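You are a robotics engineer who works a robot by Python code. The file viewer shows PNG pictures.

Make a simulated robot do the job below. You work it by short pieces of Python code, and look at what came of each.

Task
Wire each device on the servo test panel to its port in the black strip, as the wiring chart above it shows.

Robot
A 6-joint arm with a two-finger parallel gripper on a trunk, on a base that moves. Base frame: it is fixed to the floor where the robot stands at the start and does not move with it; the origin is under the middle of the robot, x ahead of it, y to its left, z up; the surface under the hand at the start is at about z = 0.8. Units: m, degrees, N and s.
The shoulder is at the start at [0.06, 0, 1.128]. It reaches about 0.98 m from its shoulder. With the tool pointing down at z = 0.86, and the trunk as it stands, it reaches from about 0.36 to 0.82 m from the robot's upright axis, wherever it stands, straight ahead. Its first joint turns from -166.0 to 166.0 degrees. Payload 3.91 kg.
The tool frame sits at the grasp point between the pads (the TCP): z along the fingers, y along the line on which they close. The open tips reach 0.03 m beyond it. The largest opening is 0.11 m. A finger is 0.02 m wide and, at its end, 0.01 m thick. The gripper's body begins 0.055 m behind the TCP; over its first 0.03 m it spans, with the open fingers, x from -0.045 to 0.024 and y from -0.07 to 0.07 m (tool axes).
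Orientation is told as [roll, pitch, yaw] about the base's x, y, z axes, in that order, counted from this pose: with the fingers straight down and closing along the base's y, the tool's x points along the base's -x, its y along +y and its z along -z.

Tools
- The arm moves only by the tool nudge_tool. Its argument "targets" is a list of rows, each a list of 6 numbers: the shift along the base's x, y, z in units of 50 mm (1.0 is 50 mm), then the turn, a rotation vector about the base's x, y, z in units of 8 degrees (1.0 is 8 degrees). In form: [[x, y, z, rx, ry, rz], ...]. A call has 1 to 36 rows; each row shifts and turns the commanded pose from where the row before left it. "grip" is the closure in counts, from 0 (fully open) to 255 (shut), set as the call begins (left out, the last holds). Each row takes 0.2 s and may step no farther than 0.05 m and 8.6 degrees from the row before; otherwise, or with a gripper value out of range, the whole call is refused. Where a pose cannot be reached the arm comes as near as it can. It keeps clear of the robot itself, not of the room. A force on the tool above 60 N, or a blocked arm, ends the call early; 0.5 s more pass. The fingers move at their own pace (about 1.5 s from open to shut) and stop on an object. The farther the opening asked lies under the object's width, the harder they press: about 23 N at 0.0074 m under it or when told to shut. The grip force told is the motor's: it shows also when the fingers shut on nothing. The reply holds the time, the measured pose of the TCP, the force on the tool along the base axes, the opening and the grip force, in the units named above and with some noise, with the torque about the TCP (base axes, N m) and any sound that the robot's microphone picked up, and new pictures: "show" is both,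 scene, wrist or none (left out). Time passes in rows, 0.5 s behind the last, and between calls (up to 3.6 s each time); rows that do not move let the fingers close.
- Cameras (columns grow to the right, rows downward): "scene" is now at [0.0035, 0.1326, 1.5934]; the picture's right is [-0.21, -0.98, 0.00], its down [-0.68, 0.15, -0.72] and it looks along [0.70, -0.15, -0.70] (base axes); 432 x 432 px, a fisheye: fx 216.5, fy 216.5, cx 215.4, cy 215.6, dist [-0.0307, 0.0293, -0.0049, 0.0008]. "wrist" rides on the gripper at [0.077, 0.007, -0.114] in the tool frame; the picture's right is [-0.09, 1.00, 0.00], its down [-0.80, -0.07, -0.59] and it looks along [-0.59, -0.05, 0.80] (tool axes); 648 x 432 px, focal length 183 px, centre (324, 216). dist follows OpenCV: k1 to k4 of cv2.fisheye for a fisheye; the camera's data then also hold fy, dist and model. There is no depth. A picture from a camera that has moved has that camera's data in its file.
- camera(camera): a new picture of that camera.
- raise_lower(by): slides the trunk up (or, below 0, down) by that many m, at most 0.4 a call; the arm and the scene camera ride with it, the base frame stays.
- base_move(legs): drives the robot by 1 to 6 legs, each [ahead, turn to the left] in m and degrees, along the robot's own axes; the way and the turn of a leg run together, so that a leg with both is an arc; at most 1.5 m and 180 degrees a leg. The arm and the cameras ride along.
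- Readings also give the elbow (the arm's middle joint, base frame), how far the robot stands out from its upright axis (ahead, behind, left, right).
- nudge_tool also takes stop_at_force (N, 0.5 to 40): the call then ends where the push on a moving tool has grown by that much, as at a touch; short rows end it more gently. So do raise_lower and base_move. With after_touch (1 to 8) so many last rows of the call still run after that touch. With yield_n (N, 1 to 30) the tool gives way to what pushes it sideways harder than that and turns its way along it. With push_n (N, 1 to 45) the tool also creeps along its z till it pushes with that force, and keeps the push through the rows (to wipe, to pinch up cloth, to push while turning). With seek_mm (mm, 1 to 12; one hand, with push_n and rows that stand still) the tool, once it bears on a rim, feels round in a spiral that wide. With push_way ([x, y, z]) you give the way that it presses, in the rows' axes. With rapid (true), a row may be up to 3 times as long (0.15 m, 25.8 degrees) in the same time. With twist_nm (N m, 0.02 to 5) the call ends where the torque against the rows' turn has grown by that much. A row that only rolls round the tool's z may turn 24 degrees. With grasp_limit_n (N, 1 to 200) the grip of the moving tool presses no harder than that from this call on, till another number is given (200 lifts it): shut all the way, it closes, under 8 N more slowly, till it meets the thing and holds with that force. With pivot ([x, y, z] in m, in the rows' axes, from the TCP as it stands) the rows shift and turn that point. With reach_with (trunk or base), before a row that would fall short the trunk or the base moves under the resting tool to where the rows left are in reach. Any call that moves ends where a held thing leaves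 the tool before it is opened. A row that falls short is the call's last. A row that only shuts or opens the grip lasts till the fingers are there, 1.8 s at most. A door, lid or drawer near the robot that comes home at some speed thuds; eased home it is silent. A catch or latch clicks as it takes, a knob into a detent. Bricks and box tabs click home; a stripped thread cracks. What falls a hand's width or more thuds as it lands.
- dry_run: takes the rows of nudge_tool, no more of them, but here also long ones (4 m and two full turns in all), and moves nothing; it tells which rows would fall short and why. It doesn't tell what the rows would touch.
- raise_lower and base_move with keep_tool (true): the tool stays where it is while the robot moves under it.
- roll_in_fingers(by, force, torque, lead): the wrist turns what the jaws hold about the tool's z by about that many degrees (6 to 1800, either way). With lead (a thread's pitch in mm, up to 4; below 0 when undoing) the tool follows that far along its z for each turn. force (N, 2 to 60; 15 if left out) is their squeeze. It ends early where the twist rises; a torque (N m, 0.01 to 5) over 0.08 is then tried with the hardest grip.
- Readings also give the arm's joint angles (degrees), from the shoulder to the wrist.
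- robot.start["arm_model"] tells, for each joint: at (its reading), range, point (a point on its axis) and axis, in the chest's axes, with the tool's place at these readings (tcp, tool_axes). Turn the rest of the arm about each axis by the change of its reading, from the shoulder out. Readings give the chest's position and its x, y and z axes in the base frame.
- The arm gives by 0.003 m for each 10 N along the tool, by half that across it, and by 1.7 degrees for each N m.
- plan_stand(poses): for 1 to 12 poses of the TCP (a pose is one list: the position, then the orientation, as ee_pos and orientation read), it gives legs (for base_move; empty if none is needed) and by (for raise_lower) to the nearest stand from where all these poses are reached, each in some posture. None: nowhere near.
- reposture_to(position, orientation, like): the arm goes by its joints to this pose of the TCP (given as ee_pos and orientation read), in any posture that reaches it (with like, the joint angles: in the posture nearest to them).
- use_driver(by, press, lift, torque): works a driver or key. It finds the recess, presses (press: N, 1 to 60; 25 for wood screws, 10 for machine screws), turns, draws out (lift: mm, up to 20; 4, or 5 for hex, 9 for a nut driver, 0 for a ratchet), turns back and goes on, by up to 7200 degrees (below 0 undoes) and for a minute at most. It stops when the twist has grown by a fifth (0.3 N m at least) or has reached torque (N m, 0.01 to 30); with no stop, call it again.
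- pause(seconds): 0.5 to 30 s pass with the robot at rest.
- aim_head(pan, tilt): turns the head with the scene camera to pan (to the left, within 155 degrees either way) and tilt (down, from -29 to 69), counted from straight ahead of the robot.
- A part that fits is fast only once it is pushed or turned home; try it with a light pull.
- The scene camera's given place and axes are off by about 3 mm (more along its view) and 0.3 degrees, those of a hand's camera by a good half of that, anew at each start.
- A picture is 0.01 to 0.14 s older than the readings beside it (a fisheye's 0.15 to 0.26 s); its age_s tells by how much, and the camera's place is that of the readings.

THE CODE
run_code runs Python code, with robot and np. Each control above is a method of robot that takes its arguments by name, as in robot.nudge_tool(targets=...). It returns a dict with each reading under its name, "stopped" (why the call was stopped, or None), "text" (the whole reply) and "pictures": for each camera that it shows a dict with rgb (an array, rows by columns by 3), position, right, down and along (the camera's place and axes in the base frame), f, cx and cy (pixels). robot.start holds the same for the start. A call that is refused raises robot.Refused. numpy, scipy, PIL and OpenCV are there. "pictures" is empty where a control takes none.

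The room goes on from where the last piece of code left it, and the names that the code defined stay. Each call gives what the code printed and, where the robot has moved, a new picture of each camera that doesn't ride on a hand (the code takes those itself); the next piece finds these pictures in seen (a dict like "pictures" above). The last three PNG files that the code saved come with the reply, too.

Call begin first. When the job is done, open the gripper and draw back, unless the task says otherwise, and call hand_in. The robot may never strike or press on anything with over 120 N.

Request:
begin()

```text
The code runs in /workdir/runs/start0.
clock: 0.0
ee_pos: [0.1695, -0.4251, 1.2297]
orientation: [-0.1, 0.0, 0.0]
contact_force: [-0.1, -0.8, 0.5]
wrist_torque: [0.01, 0.01, -0.02]
opening: 0.1101
finger_force: 0.1
joint angles: [75.6, 5.8, 0.0, 103.8, 0.0, 70.5, -75.6]
elbow: [0.0792, -0.0737, 1.5238]
trunk travel left (down, up): [-0.553, 0.057]
robot x, y, heading: [0.0013, -0.0004, 0.3]
stands out: [0.26, 0.26, 0.263, 0.495]
chest position: [-0.0011, 0.0003, 1.1281]
chest axes: [[1.0, 0.0001, 0.0], [-0.0001, 1.0, 0.0], [0.0, 0.0, 1.0]]
head pan, tilt: [-12.3, 44.3]
at 0 s; pictures: scene
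```

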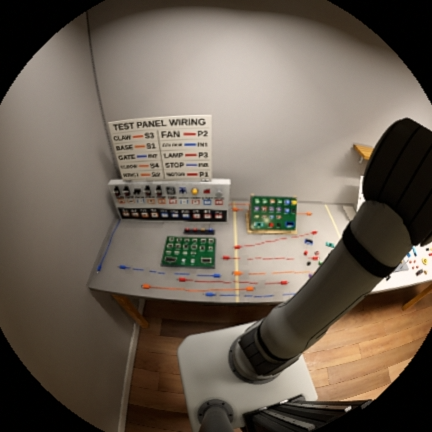

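```python
from PIL import Image
import cv2
print(robot.start.keys())
print(robot.start['text'])
print(robot.start['arm_model'])
print([m for m in dir(robot) if not m.startswith('_')])
p=robot.start['pictures']['scene']
print({k:v for k,v in p.items() if k!='rgb'})
def save(img,name,scale=1,crop=None):
    if crop is not None:
        x0,y0,x1,y1=crop; img=img[y0:y1,x0:x1]
    if scale!=1: img=cv2.resize(img,None,fx=scale,fy=scale,interpolation=cv2.INTER_CUBIC)
    Image.fromarray(img).save(name)
save(p['rgb'],'a.png',4,(80,100,350,320))
r=robot.camera(camera='wrist')
print(r['text'])
w=r['pictures']['wrist']
print({k:v for k,v in w.items() if k!='rgb'})
save(w['rgb'],'b.png',2)
```

```text
dict_keys(['stopped', 'text', 'clock', 'ee_pos', 'orientation', 'contact_force', 'wrist_torque', 'opening', 'finger_force', 'joint angles', 'elbow', 'trunk travel left (down, up)', 'robot x, y, heading', 'stands out', 'chest position', 'chest axes', 'head pan, tilt', 'pictures', 'arm_model'])
clock: 0.0
ee_pos: [0.1695, -0.4251, 1.2297]
orientation: [-0.1, 0.0, 0.0]
contact_force: [-0.1, -0.8, 0.5]
wrist_torque: [0.01, 0.01, -0.02]
opening: 0.1101
finger_force: 0.1
joint angles: [75.6, 5.8, 0.0, 103.8, 0.0, 70.5, -75.6]
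elbow: [0.0792, -0.0737, 1.5238]
trunk travel left (down, up): [-0.553, 0.057]
robot x, y, heading: [0.0013, -0.0004, 0.3]
stands out: [0.26, 0.26, 0.263, 0.495]
chest position: [-0.0011, 0.0003, 1.1281]
chest axes: [[1.0, 0.0001, 0.0], [-0.0001, 1.0, 0.0], [0.0, 0.0, 1.0]]
head pan, tilt: [-12.3, 44.3]
{'at': [75.6, 5.76, 0.0, 103.78, -0.01, 70.47, -75.59], 'range': [[-164.0, 164.0], [-84.0, 118.0], [0.0, 0.0], [2.0, 147.0], [-164.0, 164.0], [-115.0, 115.0], [-172.0, 172.0]], 'point': [[0.06, 0.0, -0.1598], [0.06, 0.0, 0.0002], [0.063, -0.0117, 0.1195], [0.0794, -0.0753, 0.3943], [0.1102, -0.1956, 0.3903], [0.1692, -0.4253, 0.3062], [0.1692, -0.4253, 0.2362]], 'axis': [[0.0, 0.0, -1.0], [0.9686, 0.2486, 0.0], [0.0, 0.0, 0.0], [0.9686, 0.2486, 0.0], [0.2343, -0.9128, -0.3345], [0.9686, 0.2487, -0.0002], [-0.0003, 0.0002, -1.0]], 'slides': [False, False, False, False, False, False, False], 'tcp': [0.1691, -0.4253, 0.1012], 'tool_axes': [[-1.0, 0.0002, 0.0003], [0.0002, 1.0, 0.0002], [-0.0003, 0.0002, -1.0]]}
['Refused', 'start']
{'position': array([0.0035, 0.1326, 1.5934]), 'right': array([-0.2124, -0.9772,  0.    ]), 'down': array([-0.6819,  0.1483, -0.7162]), 'along': array([ 0.6999, -0.1521, -0.6979]), 'f': 216.5, 'cx': 215.4, 'cy': 215.6, 'fy': 216.5, 'dist': array([-0.0307,  0.0293, -0.0049,  0.0008]), 'model': 'fisheye', 'age_s': 0.223}
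taken
{'position': array([ 0.0926, -0.4184,  1.3451]), 'right': array([8.850e-02, 9.961e-01, 7.000e-04]), 'down': array([ 0.8013, -0.0716,  0.5939]), 'along': array([ 0.5917, -0.052 , -0.8046]), 'f': 183.0, 'cx': 324.0, 'cy': 216.0, 'age_s': 0.042}
at 0 s; pictures: a.png, b.png
```

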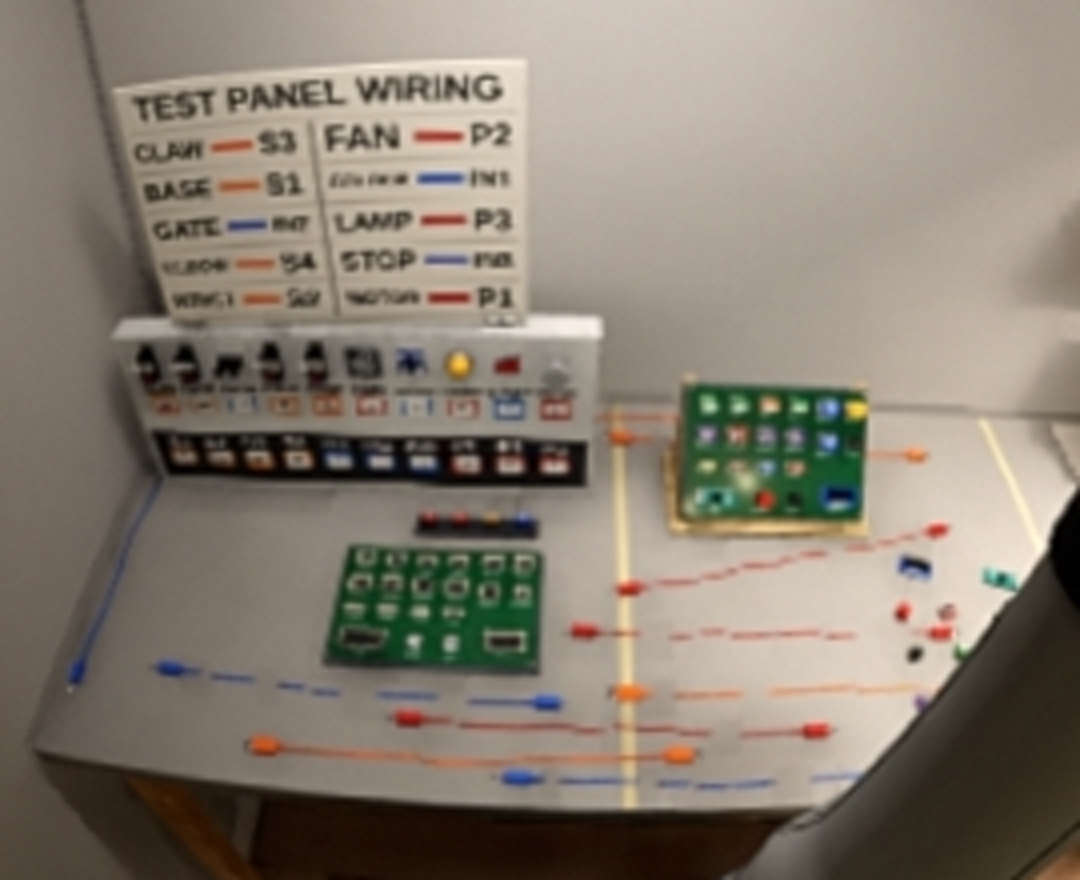

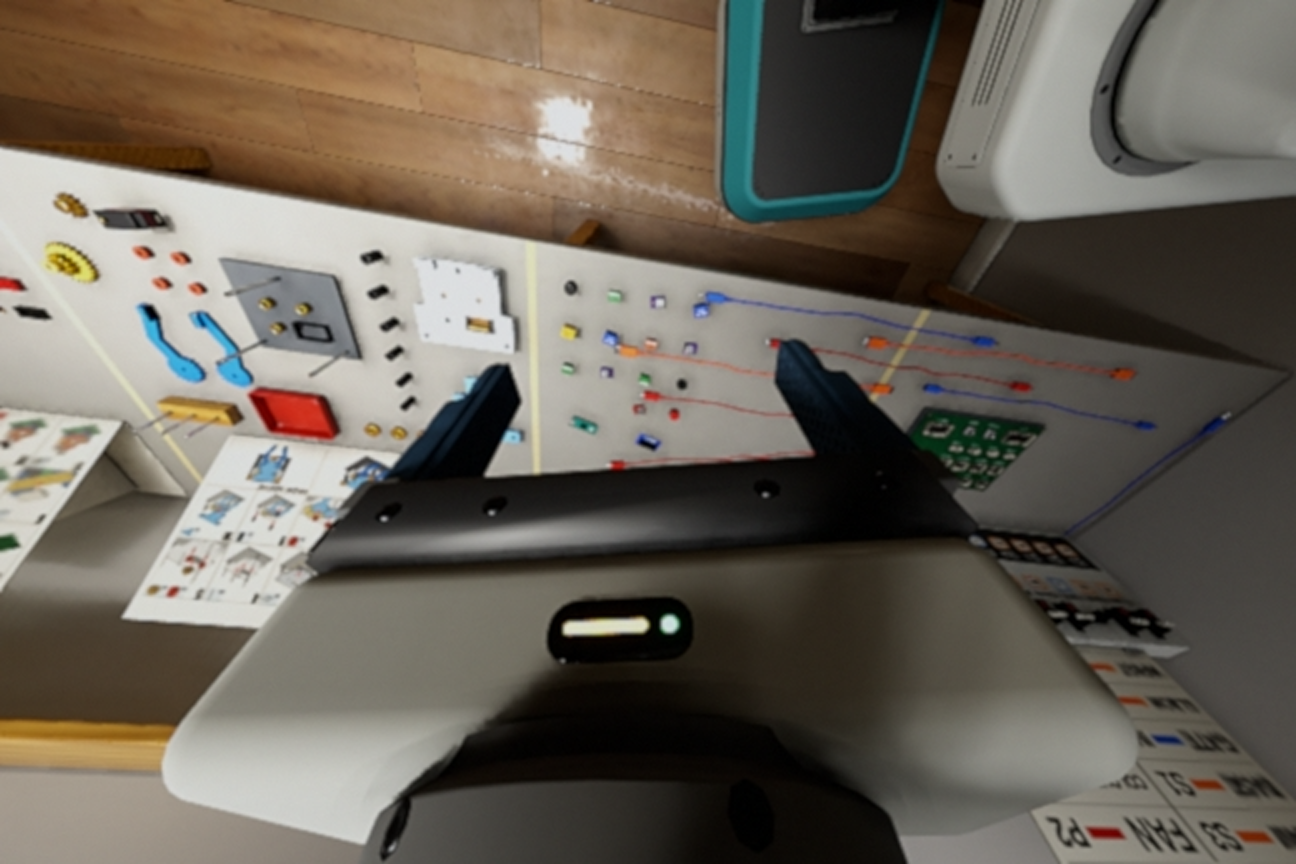

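```python
from scipy.spatial.transform import Rotation as Rot
np.set_printoptions(precision=4,suppress=True,linewidth=160)
def ray(p,u,v):
    if p.get('model')=='fisheye':
        K=np.array([[p['f'],0,p['cx']],[0,p['fy'],p['cy']],[0,0,1.]])
        xd=(u-p['cx'])/p['f']; yd=(v-p['cy'])/p['fy']
        td=np.hypot(xd,yd); th=td; k=p['dist']
        for i in range(20):
            th=td/(1+k[0]*th**2+k[1]*th**4+k[2]*th**6+k[3]*th**8)
        s=np.sin(th)/max(td,1e-9)
        d=np.array([xd*s,yd*s,np.cos(th)])
    else:
        d=np.array([(u-p['cx'])/p['f'],(v-p['cy'])/p['f'],1.])
    D=d[0]*p['right']+d[1]*p['down']+d[2]*p['along']
    return D/np.linalg.norm(D)
def proj(p,X):
    X=np.asarray(X,float); d=X-p['position']
    x=d@p['right'];y=d@p['down'];z=d@p['along']
    if p.get('model')=='fisheye':
        r=np.hypot(x,y); th=np.arctan2(r,z);k=p['dist']
        td=th*(1+k[0]*th**2+k[1]*th**4+k[2]*th**6+k[3]*th**8)
        return np.stack([p['cx']+p['f']*td*x/r,p['cy']+p['fy']*td*y/r],-1)
    return np.stack([p['cx']+p['f']*x/z,p['cy']+p['f']*y/z],-1)
def onz(p,u,v,z=0.8):
    d=ray(p,u,v); return p['position']+d*(z-p['position'][2])/d[2]
def onplane(p,u,v,P0,n):
    d=ray(p,u,v); n=np.asarray(n,float); return p['position']+d*((np.asarray(P0)-p['position'])@n)/(d@n)
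def tri(obs):
    A=np.zeros((3,3));b=np.zeros(3)
    for p,u,v in obs:
        d=ray(p,u,v);M=np.eye(3)-np.outer(d,d);A+=M;b+=M@p['position']
    X=np.linalg.solve(A,b)
    return X,[np.round(proj(p,X)-[u,v],2) for p,u,v in obs]
def ortho(p,O,ex,ey,w,h,res):
    # picture of the plane O + a*ex + b*ey ; a to the right, b downward
    a=(np.arange(int(round(w/res)))+.5)*res;b=(np.arange(int(round(h/res)))+.5)*res
    A,B=np.meshgrid(a,b)
    X=np.asarray(O)+A[...,None]*np.asarray(ex,float)+B[...,None]*np.asarray(ey,float)
    uv=proj(p,X).astype(np.float32)
    out=cv2.remap(p['rgb'],uv[...,0],uv[...,1],cv2.INTER_CUBIC)
    out[((X-p['position'])@p['along'])<0]=0
    return out
s0=robot.start['pictures']['scene']; w0=w
for n,(u,v) in dict(tabFL=(35,745),tabF=(630,805),panBL=(165,478),panBR=(588,487),brd1=(325,662),brd2=(540,672),brd3=(543,548),brd4=(350,545),rail1=(417,530),rail2=(537,535),back=(800,405),stand1=(670,532),stand2=(868,532)).items():
    print(n,onz(s0,80+u/4,100+v/4))
save(ortho(s0,[1.1,0.7,0.8],[0,-1,0],[-1,0,0],1.4,0.9,0.0012),'a.png')
save(ortho(w0,[1.1,0.7,0.8],[0,-1,0],[-1,0,0],1.4,0.9,0.0012),'b.png')
```

```text
tabFL [0.4762 0.6111 0.8   ]
tabF [ 0.3127 -0.0228  0.8   ]
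panBL [0.8796 0.4751 0.8   ]
panBR [ 0.7426 -0.0887  0.8   ]
brd1 [0.5426 0.2591 0.8   ]
brd2 [0.4856 0.0296 0.8   ]
brd3 [ 0.6555 -0.0108  0.8   ]
brd4 [0.7078 0.2186 0.8   ]
rail1 [0.7155 0.1343 0.8   ]
rail2 [ 0.6772 -0.0081  0.8   ]
back [ 0.8364 -0.435   0.8   ]
stand1 [ 0.6465 -0.168   0.8   ]
stand2 [ 0.5863 -0.4204  0.8   ]
at 0 s; pictures: a.png, b.png
```

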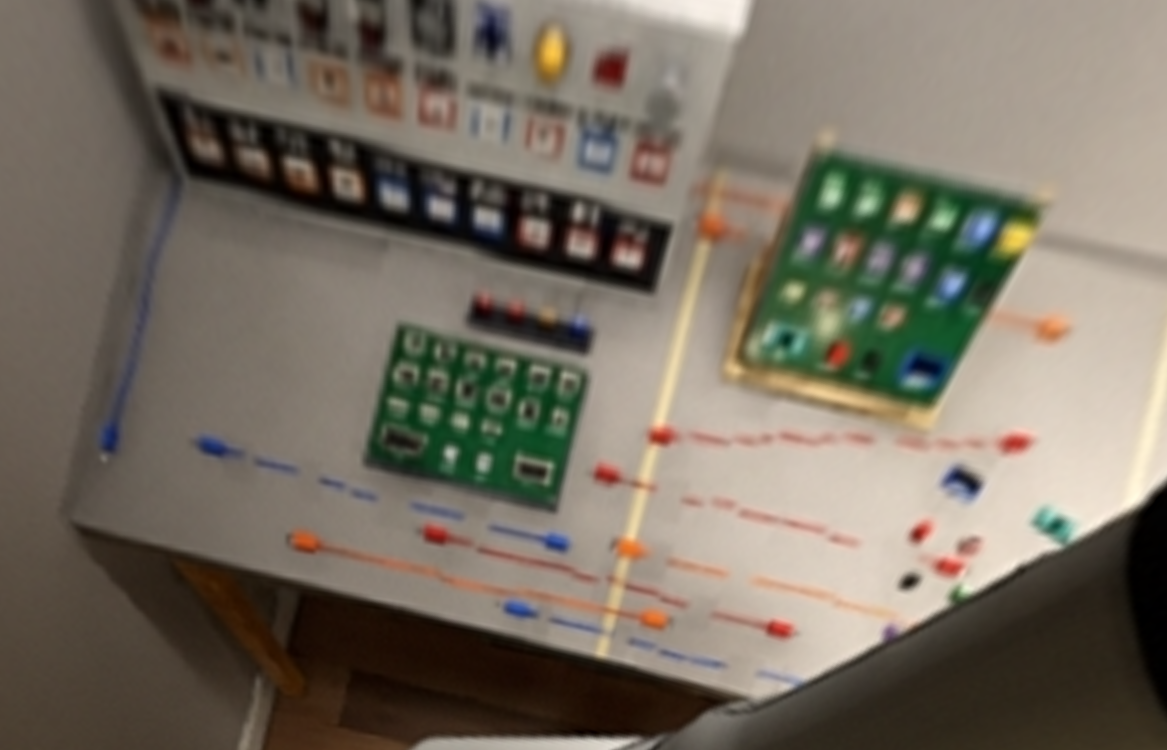

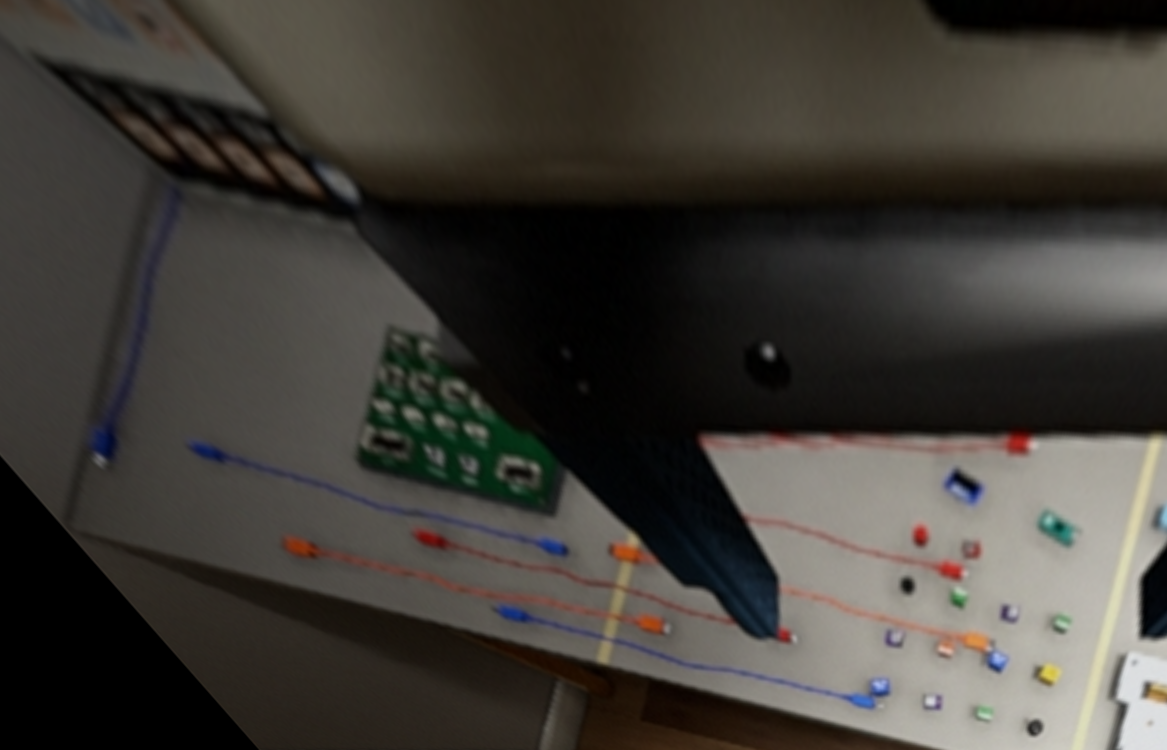

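```python
import time, pickle
R0=np.diag([-1.,1,-1])
def Rof(o): return Rot.from_euler('xyz',o,degrees=True).as_matrix()@R0
def oof(R): return Rot.from_matrix(R@R0.T).as_euler('xyz',degrees=True)
class S: pass
st=S(); st.r=robot.start
def upd(r):
    st.r=r; st.p=np.array(r['ee_pos']); st.R=Rof(r['orientation']); return r
upd(robot.start)
def brief(r=None):
    r=r or st.r
    print('t',r['clock'],'pos',r['ee_pos'],'ori',r['orientation'],'F',r['contact_force'],'T',r['wrist_torque'],'open',r['opening'],'gf',r['finger_force'],'stop',r['stopped'])
def rows_to(p0,Ra,p1,Rb,step=0.03,astep=6):
    dp=np.asarray(p1)-p0; rv=Rot.from_matrix(Rb@Ra.T).as_rotvec(degrees=True)
    n=int(max(1,np.ceil(np.linalg.norm(dp)/step),np.ceil(np.linalg.norm(rv)/astep)))
    return [list(np.r_[dp/n/0.05,rv/n/8])]*n
def goto(p=None,R=None,step=0.03,astep=6,**kw):
    p=st.p if p is None else np.asarray(p,float); R=st.R if R is None else R
    rows=rows_to(st.p,st.R,p,R,step,astep)
    while rows:
        r=upd(robot.nudge_tool(targets=[[float(x) for x in q] for q in rows[:36]],**kw)); rows=rows[36:]
        if r['stopped']: print('STOPPED',r['stopped']); break
    return r
def dry(p,R):
    rows=rows_to(st.p,st.R,np.asarray(p,float),R,0.1,20)
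    return robot.dry_run(targets=[[float(x) for x in q] for q in rows])['text']
def wrist():
    return robot.camera(camera='wrist')['pictures']['wrist']
def up(p): return np.ascontiguousarray(p['rgb'][::-1,::-1])
print(dry([0.45,-0.25,1.12],Rof([0,0,-14])))
r=goto([0.45,-0.25,1.15],Rof([0,0,-14]))
print(r['text'])
w1=wrist(); save(up(w1),'a.png',2)
```

```text
every row is in reach
clock: 2.9
ee_pos: [0.4495, -0.2501, 1.1487]
orientation: [-0.1, 0.1, -14.2]
contact_force: [-0.4, 0.3, 0.2]
wrist_torque: [0.01, 0.0, -0.01]
opening: 0.1101
finger_force: 0.0
joint angles: [32.7, 12.9, 0.0, 107.7, -0.1, 59.5, -18.4]
elbow: [0.1635, -0.0697, 1.5069]
joints allow a turn about the tool's z of: [190.0, -150.0]
trunk travel left (down, up): [-0.553, 0.057]
robot x, y, heading: [0.0013, -0.0004, 0.3]
stands out: [0.507, 0.26, 0.263, 0.321]
chest position: [-0.0011, 0.0003, 1.1281]
chest axes: [[1.0, 0.0001, 0.0], [-0.0001, 1.0, 0.0], [0.0, 0.0, 1.0]]
head pan, tilt: [-12.3, 44.3]
at 3 s; pictures: scene, a.png
```

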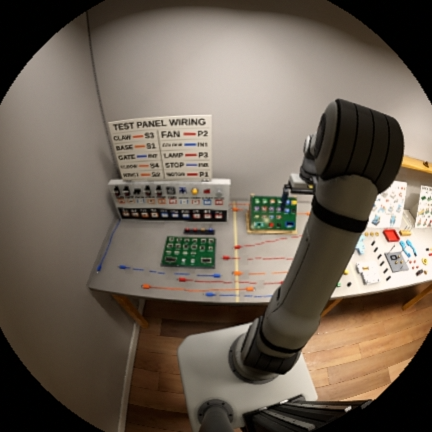

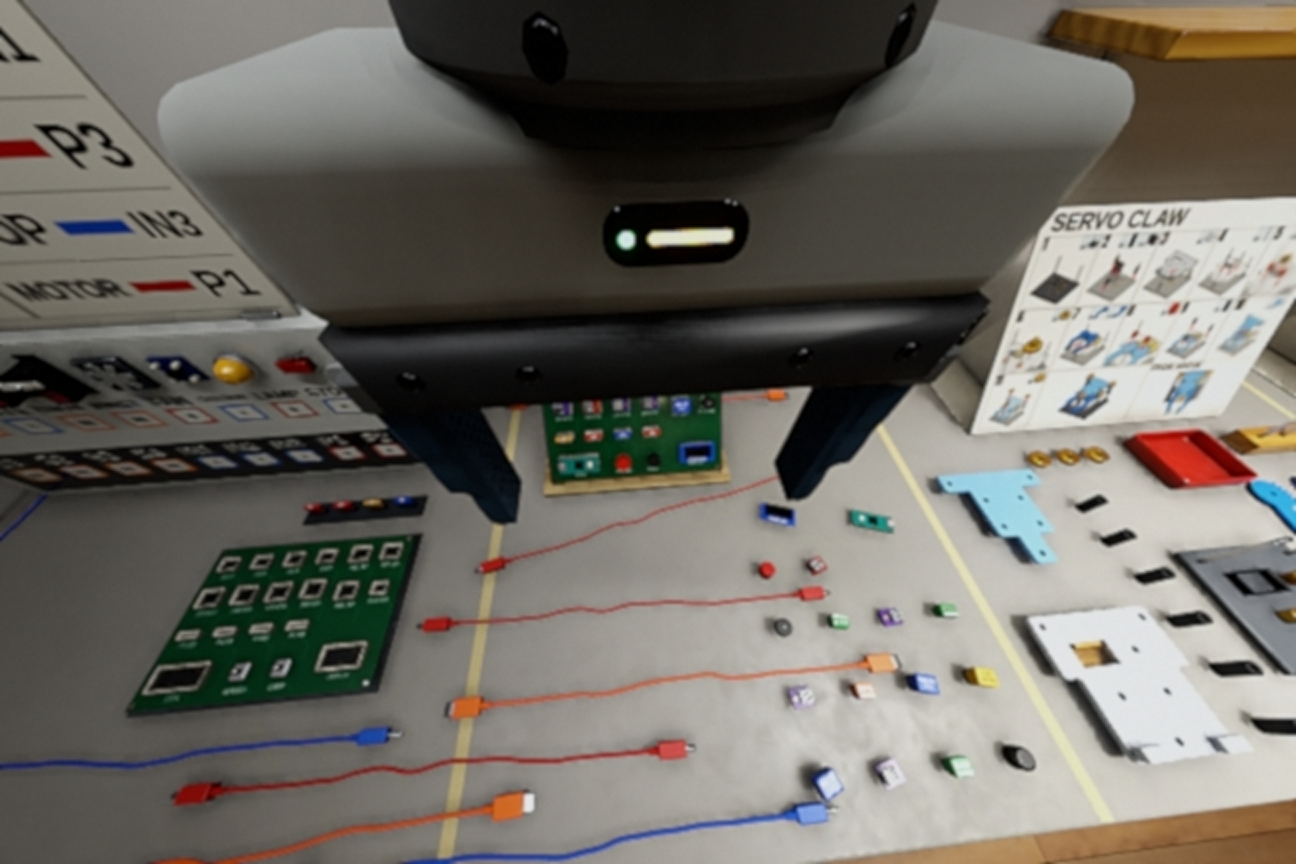

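```python
YAW=-13.7
def Rz(a): return Rot.from_euler('z',a,degrees=True).as_matrix()
T=Rz(YAW)   # table axes: u into the panel, v to the left
def B(u,v,z): return T@np.array([u,v,z],float)
def Tb(X): return np.asarray(X)@T
def RT(pitch=0,yaw=0,roll=0): return Rof([roll,-pitch,YAW+yaw])
print(dry(B(0.52,0.33,1.08),RT(40)))
r=goto(B(0.52,0.33,1.08),RT(40))
print(r['text'])
w2=wrist(); save(up(w2),'a.png',2)
```

```text
every row is in reach
clock: 6.7
ee_pos: [0.5838, 0.1975, 1.0792]
orientation: [0.0, -40.2, -13.7]
contact_force: [0.3, -0.5, -0.4]
wrist_torque: [0.03, 0.03, 0.01]
opening: 0.1101
finger_force: 0.0
joint angles: [-30.1, 21.5, 0.0, 116.6, -70.0, 28.3, 103.6]
elbow: [0.2177, 0.0909, 1.4873]
joints allow a turn about the tool's z of: [70.0, -270.0]
trunk travel left (down, up): [-0.553, 0.057]
robot x, y, heading: [0.0013, -0.0004, 0.3]
stands out: [0.625, 0.26, 0.278, 0.263]
chest position: [-0.001, 0.0002, 1.1281]
chest axes: [[1.0, 0.0001, -0.0001], [-0.0001, 1.0, 0.0001], [0.0001, -0.0001, 1.0]]
head pan, tilt: [-12.3, 44.3]
at 7 s; pictures: scene, a.png
```

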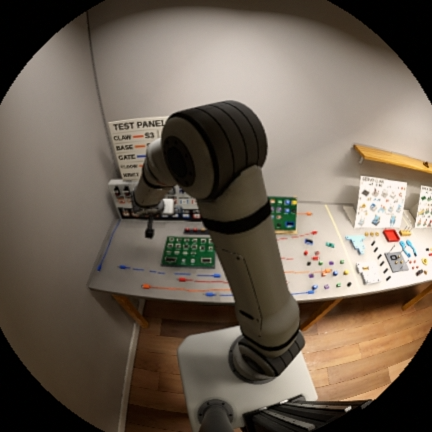

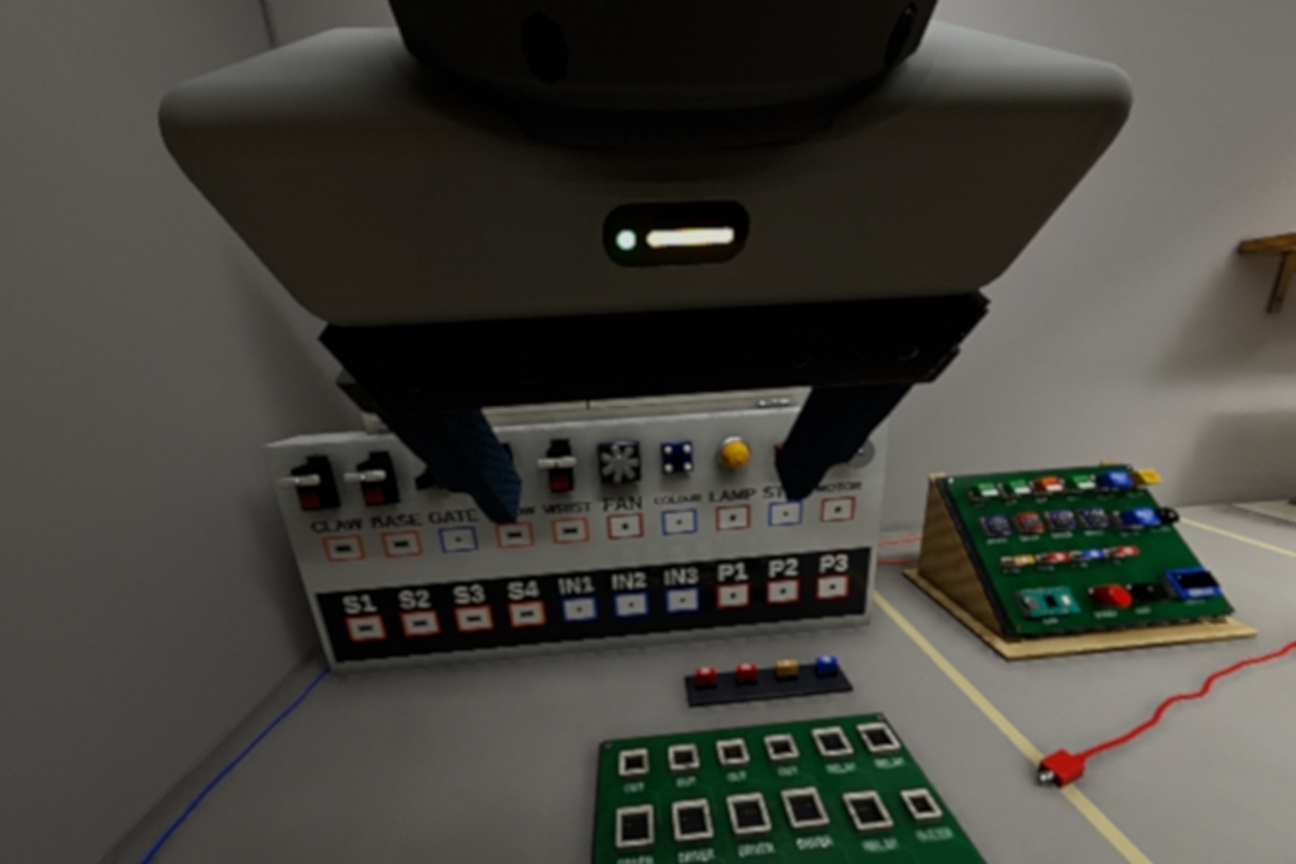

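```python
print(dry(B(0.60,0.33,1.32),RT(55)))
r=goto(B(0.60,0.33,1.32),RT(55))
print(r['text'])
w3=wrist(); save(up(w3),'a.png',2)
save(ortho(w3,B(0.76,0.70,1.45),B(0,-1,0),[0,0,-1],0.65,0.65,0.0007),'b.png')
```

```text
every row is in reach
clock: 9.0
ee_pos: [0.6633, 0.1789, 1.3216]
orientation: [0.1, -54.6, -13.4]
contact_force: [-0.6, -0.5, 0.3]
wrist_torque: [0.03, -0.02, 0.01]
opening: 0.1101
finger_force: 0.1
joint angles: [-26.4, 12.8, 0.0, 93.8, -54.2, 40.0, 72.6]
elbow: [0.173, 0.058, 1.5095]
joints allow a turn about the tool's z of: [100.0, -240.0]
trunk travel left (down, up): [-0.553, 0.057]
robot x, y, heading: [0.0013, -0.0004, 0.3]
stands out: [0.706, 0.26, 0.276, 0.263]
chest position: [-0.0009, 0.0004, 1.1281]
chest axes: [[1.0, 0.0001, -0.0002], [-0.0001, 1.0, -0.0001], [0.0002, 0.0001, 1.0]]
head pan, tilt: [-12.3, 44.3]
at 9 s; pictures: scene, a.png, b.png
```

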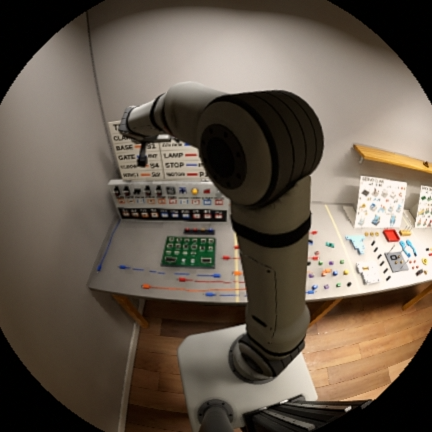

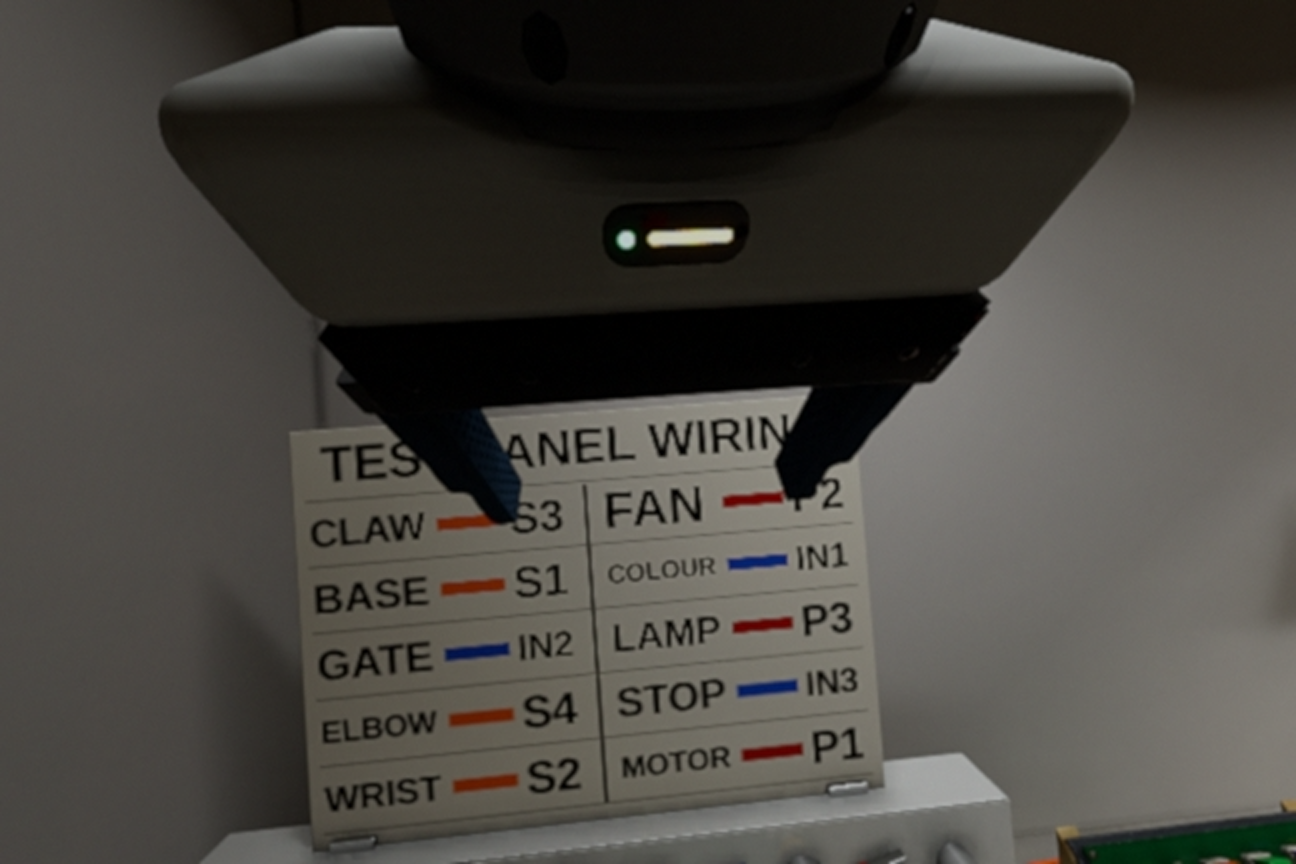

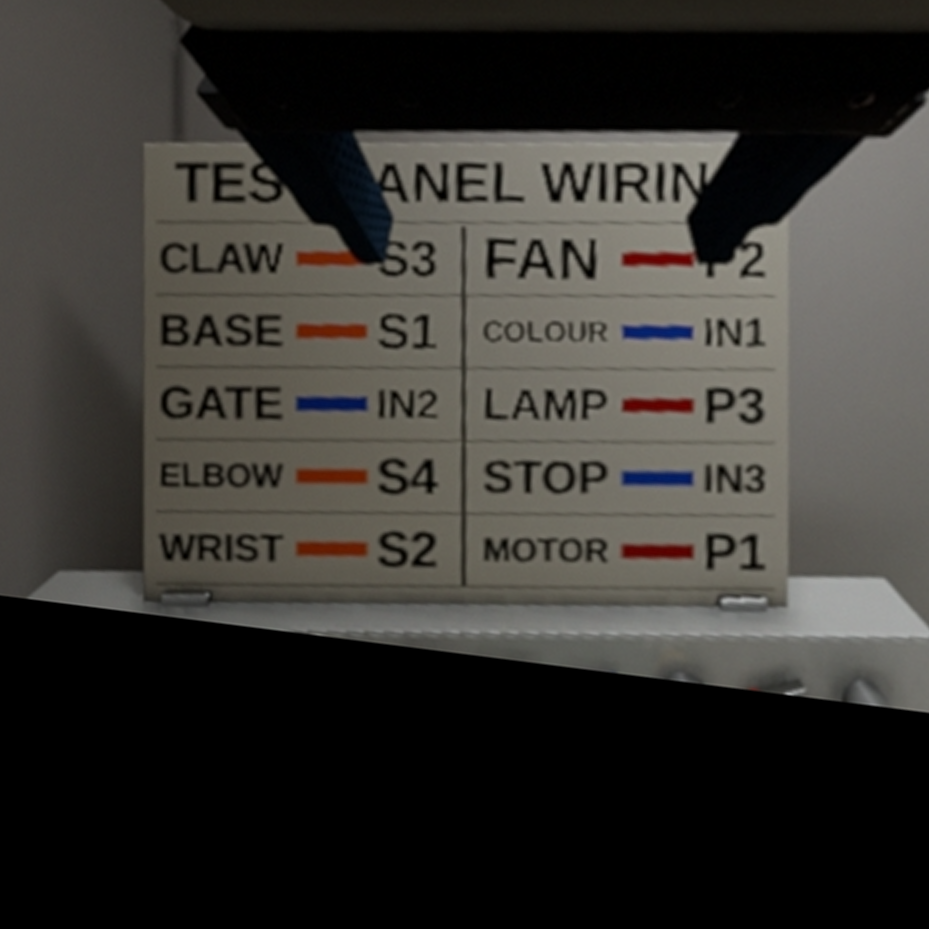

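```python
V={}
r=goto(B(0.55,0.33,1.1),RT(40))
r=goto(B(0.64,0.42,0.97),RT(35)); brief()
V['a']=wrist(); save(up(V['a']),'a.png',2)
r=goto(B(0.64,0.22,0.97),RT(35)); brief()
V['b']=wrist(); save(up(V['b']),'b.png',2)
print(r['text'])
```

```text
t 12.9 pos [0.7243, 0.2573, 0.9698] ori [0.2, -35.0, -13.7] F [-0.1, -0.8, -0.4] T [-0.01, 0.03, -0.02] open 0.1101 gf 0.0 stop None
t 14.7 pos [0.6728, 0.0605, 0.9677] ori [0.1, -35.1, -13.6] F [0.2, -0.3, -0.2] T [0.0, 0.01, -0.01] open 0.1101 gf 0.1 stop None
clock: 14.7
ee_pos: [0.6728, 0.0605, 0.9677]
orientation: [0.1, -35.1, -13.6]
contact_force: [0.2, -0.3, -0.2]
wrist_torque: [0.0, 0.01, -0.01]
opening: 0.1101
finger_force: 0.1
joint angles: [-9.9, 37.1, 0.0, 109.7, -88.1, 13.2, 107.7]
elbow: [0.3261, 0.0455, 1.4229]
joints allow a turn about the tool's z of: [70.0, -280.0]
trunk travel left (down, up): [-0.553, 0.057]
robot x, y, heading: [0.0013, -0.0004, 0.3]
stands out: [0.712, 0.26, 0.263, 0.263]
chest position: [-0.001, 0.0006, 1.1281]
chest axes: [[1.0, 0.0001, -0.0001], [-0.0001, 1.0, -0.0003], [0.0001, 0.0003, 1.0]]
head pan, tilt: [-12.3, 44.3]
at 15 s; pictures: scene, a.png, b.png
```

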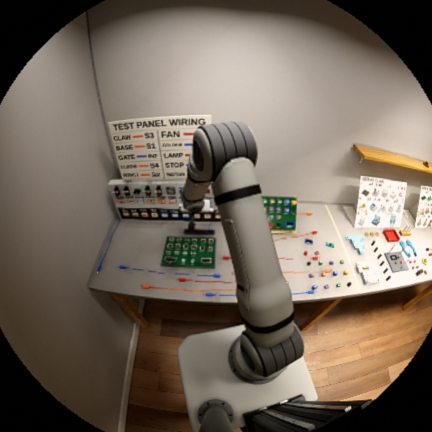

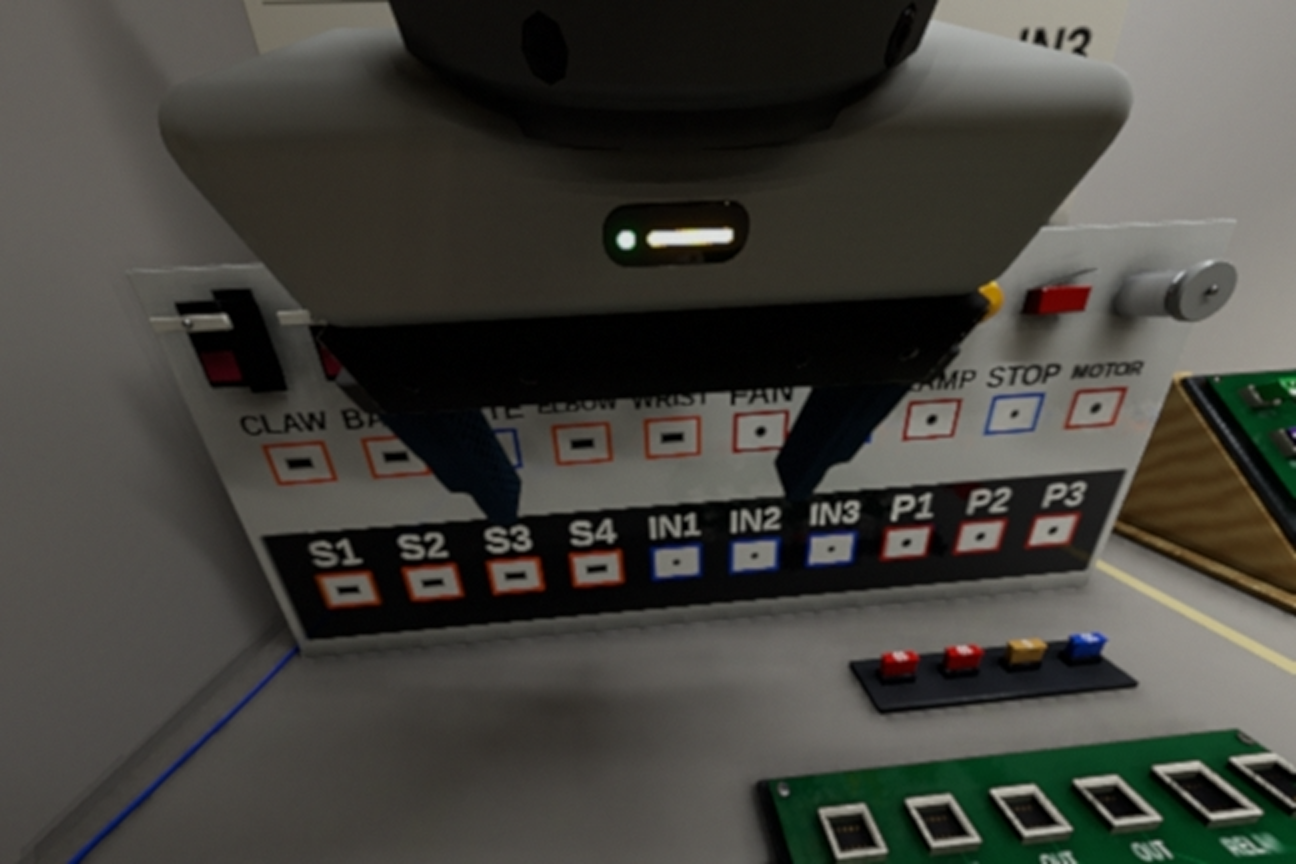

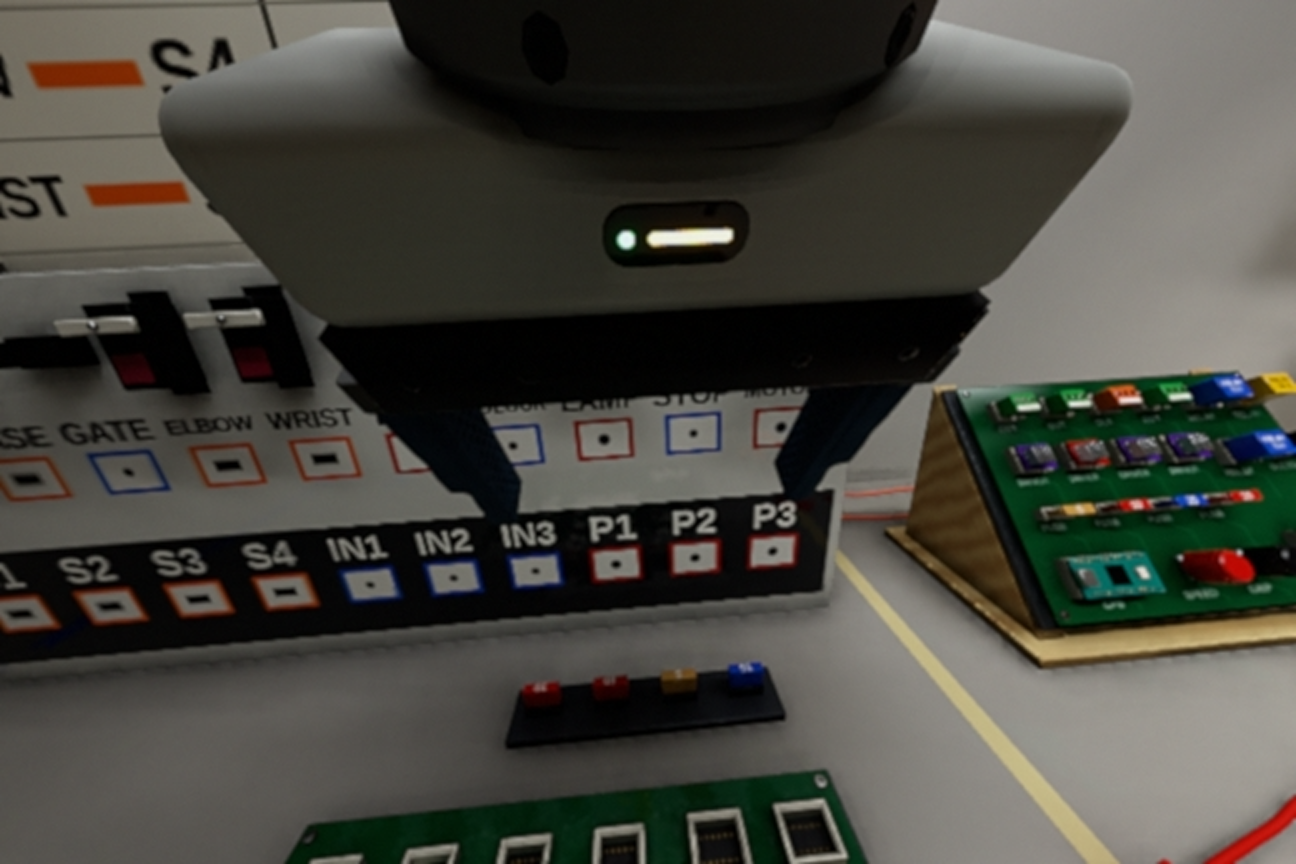

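```python
def U(X,Y,s=2): return (647-((X+.5)/s-.5), 431-((Y+.5)/s-.5))
a={'S1':(348,590),'S2':(433,582),'S3':(516,575),'S4':(597,568),'IN1':(677,562),'IN2':(754,555),'IN3':(831,548),'P1':(906,542),'P2':(980,536),'P3':(1052,529),'ELBOW':(582,443),'WRIST':(672,437),'LAMP':(931,419),'STOP':(1014,413),'MOTOR':(1095,408)}
b={'S1':(20,614),'S2':(111,606),'S3':(200,599),'S4':(285,591),'IN1':(370,584),'IN2':(453,577),'IN3':(535,570),'P1':(616,564),'P2':(695,557),'P3':(772,551),'ELBOW':(227,465),'WRIST':(325,458),'LAMP':(604,439),'STOP':(693,433),'MOTOR':(780,427)}
for k in a:
    X,res=tri([(V['a'],*U(*a[k])),(V['b'],*U(*b[k]))]); print(k,Tb(X),res)
```

```text
S1 [0.72   0.6154 0.8557] [array([ 0.01, -0.07]), array([0.02, 0.12])]
S2 [0.7202 0.5619 0.8557] [array([ 0.01, -0.18]), array([-0.04,  0.23])]
S3 [0.7203 0.5083 0.8552] [array([ 0.01, -0.28]), array([-0.07,  0.33])]
S4 [0.7192 0.4545 0.8562] [array([-0.01, -0.1 ]), array([-0.01,  0.15])]
IN1 [0.7186 0.4007 0.8561] [array([0.  , 0.06]), array([ 0.02, -0.03])]
IN2 [0.7189 0.3476 0.8558] [array([-0.01, -0.04]), array([-0.01,  0.08])]
IN3 [0.7184 0.2936 0.8562] [array([-0.03, -0.13]), array([-0.01,  0.17])]
P1 [0.7185 0.2395 0.8554] [array([-0.06, -0.22]), array([-0.01,  0.27])]
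P2 [0.7181 0.1855 0.8555] [array([-0.02, -0.07]), array([-0.01,  0.1 ])]
P3 [0.7175 0.1322 0.8559] [array([-0.16, -0.39]), array([0.05, 0.44])]
ELBOW [0.7191 0.4551 0.9456] [array([-0.01, -0.11]), array([0.03, 0.16])]
WRIST [0.7195 0.4015 0.9453] [array([-0., -0.]), array([0.01, 0.04])]
LAMP [0.7187 0.2398 0.9452] [array([ 0.  , -0.11]), array([-0.  ,  0.15])]
STOP [0.718  0.186  0.9454] [array([-0.  , -0.22]), array([0.  , 0.25])]
MOTOR [0.7174 0.1324 0.9453] [array([ 0.01, -0.08]), array([-0.01,  0.11])]
at 15 s; pictures: none, as the robot has not moved
```

```python
YAW=-14.0; T=Rz(YAW)
r=goto(B(0.58,0.1,1.10),RT(15))
r=goto(B(0.66,-0.15,1.10),RT(-5)); brief()
V['c']=wrist(); save(up(V['c']),'a.png',2)
r=goto(B(0.78,-0.15,1.10),RT(-10)); brief()
V['d']=wrist(); save(up(V['d']),'b.png',2)
def top(p,u1,v1,du,dv,res,z=0.8): return ortho(p,B(u1,v1,z),B(0,-1,0),B(-1,0,0),dv,du,res)
save(top(V['d'],1.0,0.3,0.6,0.8,0.0007),'c.png')
print(r['text'])
```

```text
t 18.7 pos [0.6079, -0.3057, 1.1011] ori [0.1, 5.3, -14.0] F [-0.6, -0.1, 0.4] T [-0.04, -0.02, 0.04] open 0.1101 gf 0.1 stop None
t 19.9 pos [0.7005, -0.328, 1.1006] ori [-0.1, 9.1, -13.7] F [-0.1, -0.3, 0.6] T [-0.01, -0.02, 0.03] open 0.1101 gf 0.1 stop None
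clock: 19.9
ee_pos: [0.7005, -0.328, 1.1006]
orientation: [-0.1, 9.1, -13.7]
contact_force: [-0.1, -0.3, 0.6]
wrist_torque: [-0.01, -0.02, 0.03]
opening: 0.1101
finger_force: 0.1
joint angles: [26.5, 68.7, 0.0, 17.2, -2.1, 103.1, -13.0]
elbow: [0.4048, -0.1717, 1.2404]
out of reach, approached as far as the arm can: row 4 (row 4: the arm is stretched; short by 0.016 m and 1.0 degrees)
joints allow a turn about the tool's z of: [180.0, -160.0]
trunk travel left (down, up): [-0.553, 0.057]
robot x, y, heading: [0.0013, -0.0004, 0.3]
stands out: [0.791, 0.26, 0.263, 0.401]
chest position: [-0.0012, 0.0004, 1.1281]
chest axes: [[1.0, 0.0001, 0.0], [-0.0001, 1.0, -0.0001], [0.0, 0.0001, 1.0]]
head pan, tilt: [-12.3, 44.3]
at 20 s; pictures: scene, a.png, b.png, c.png
```

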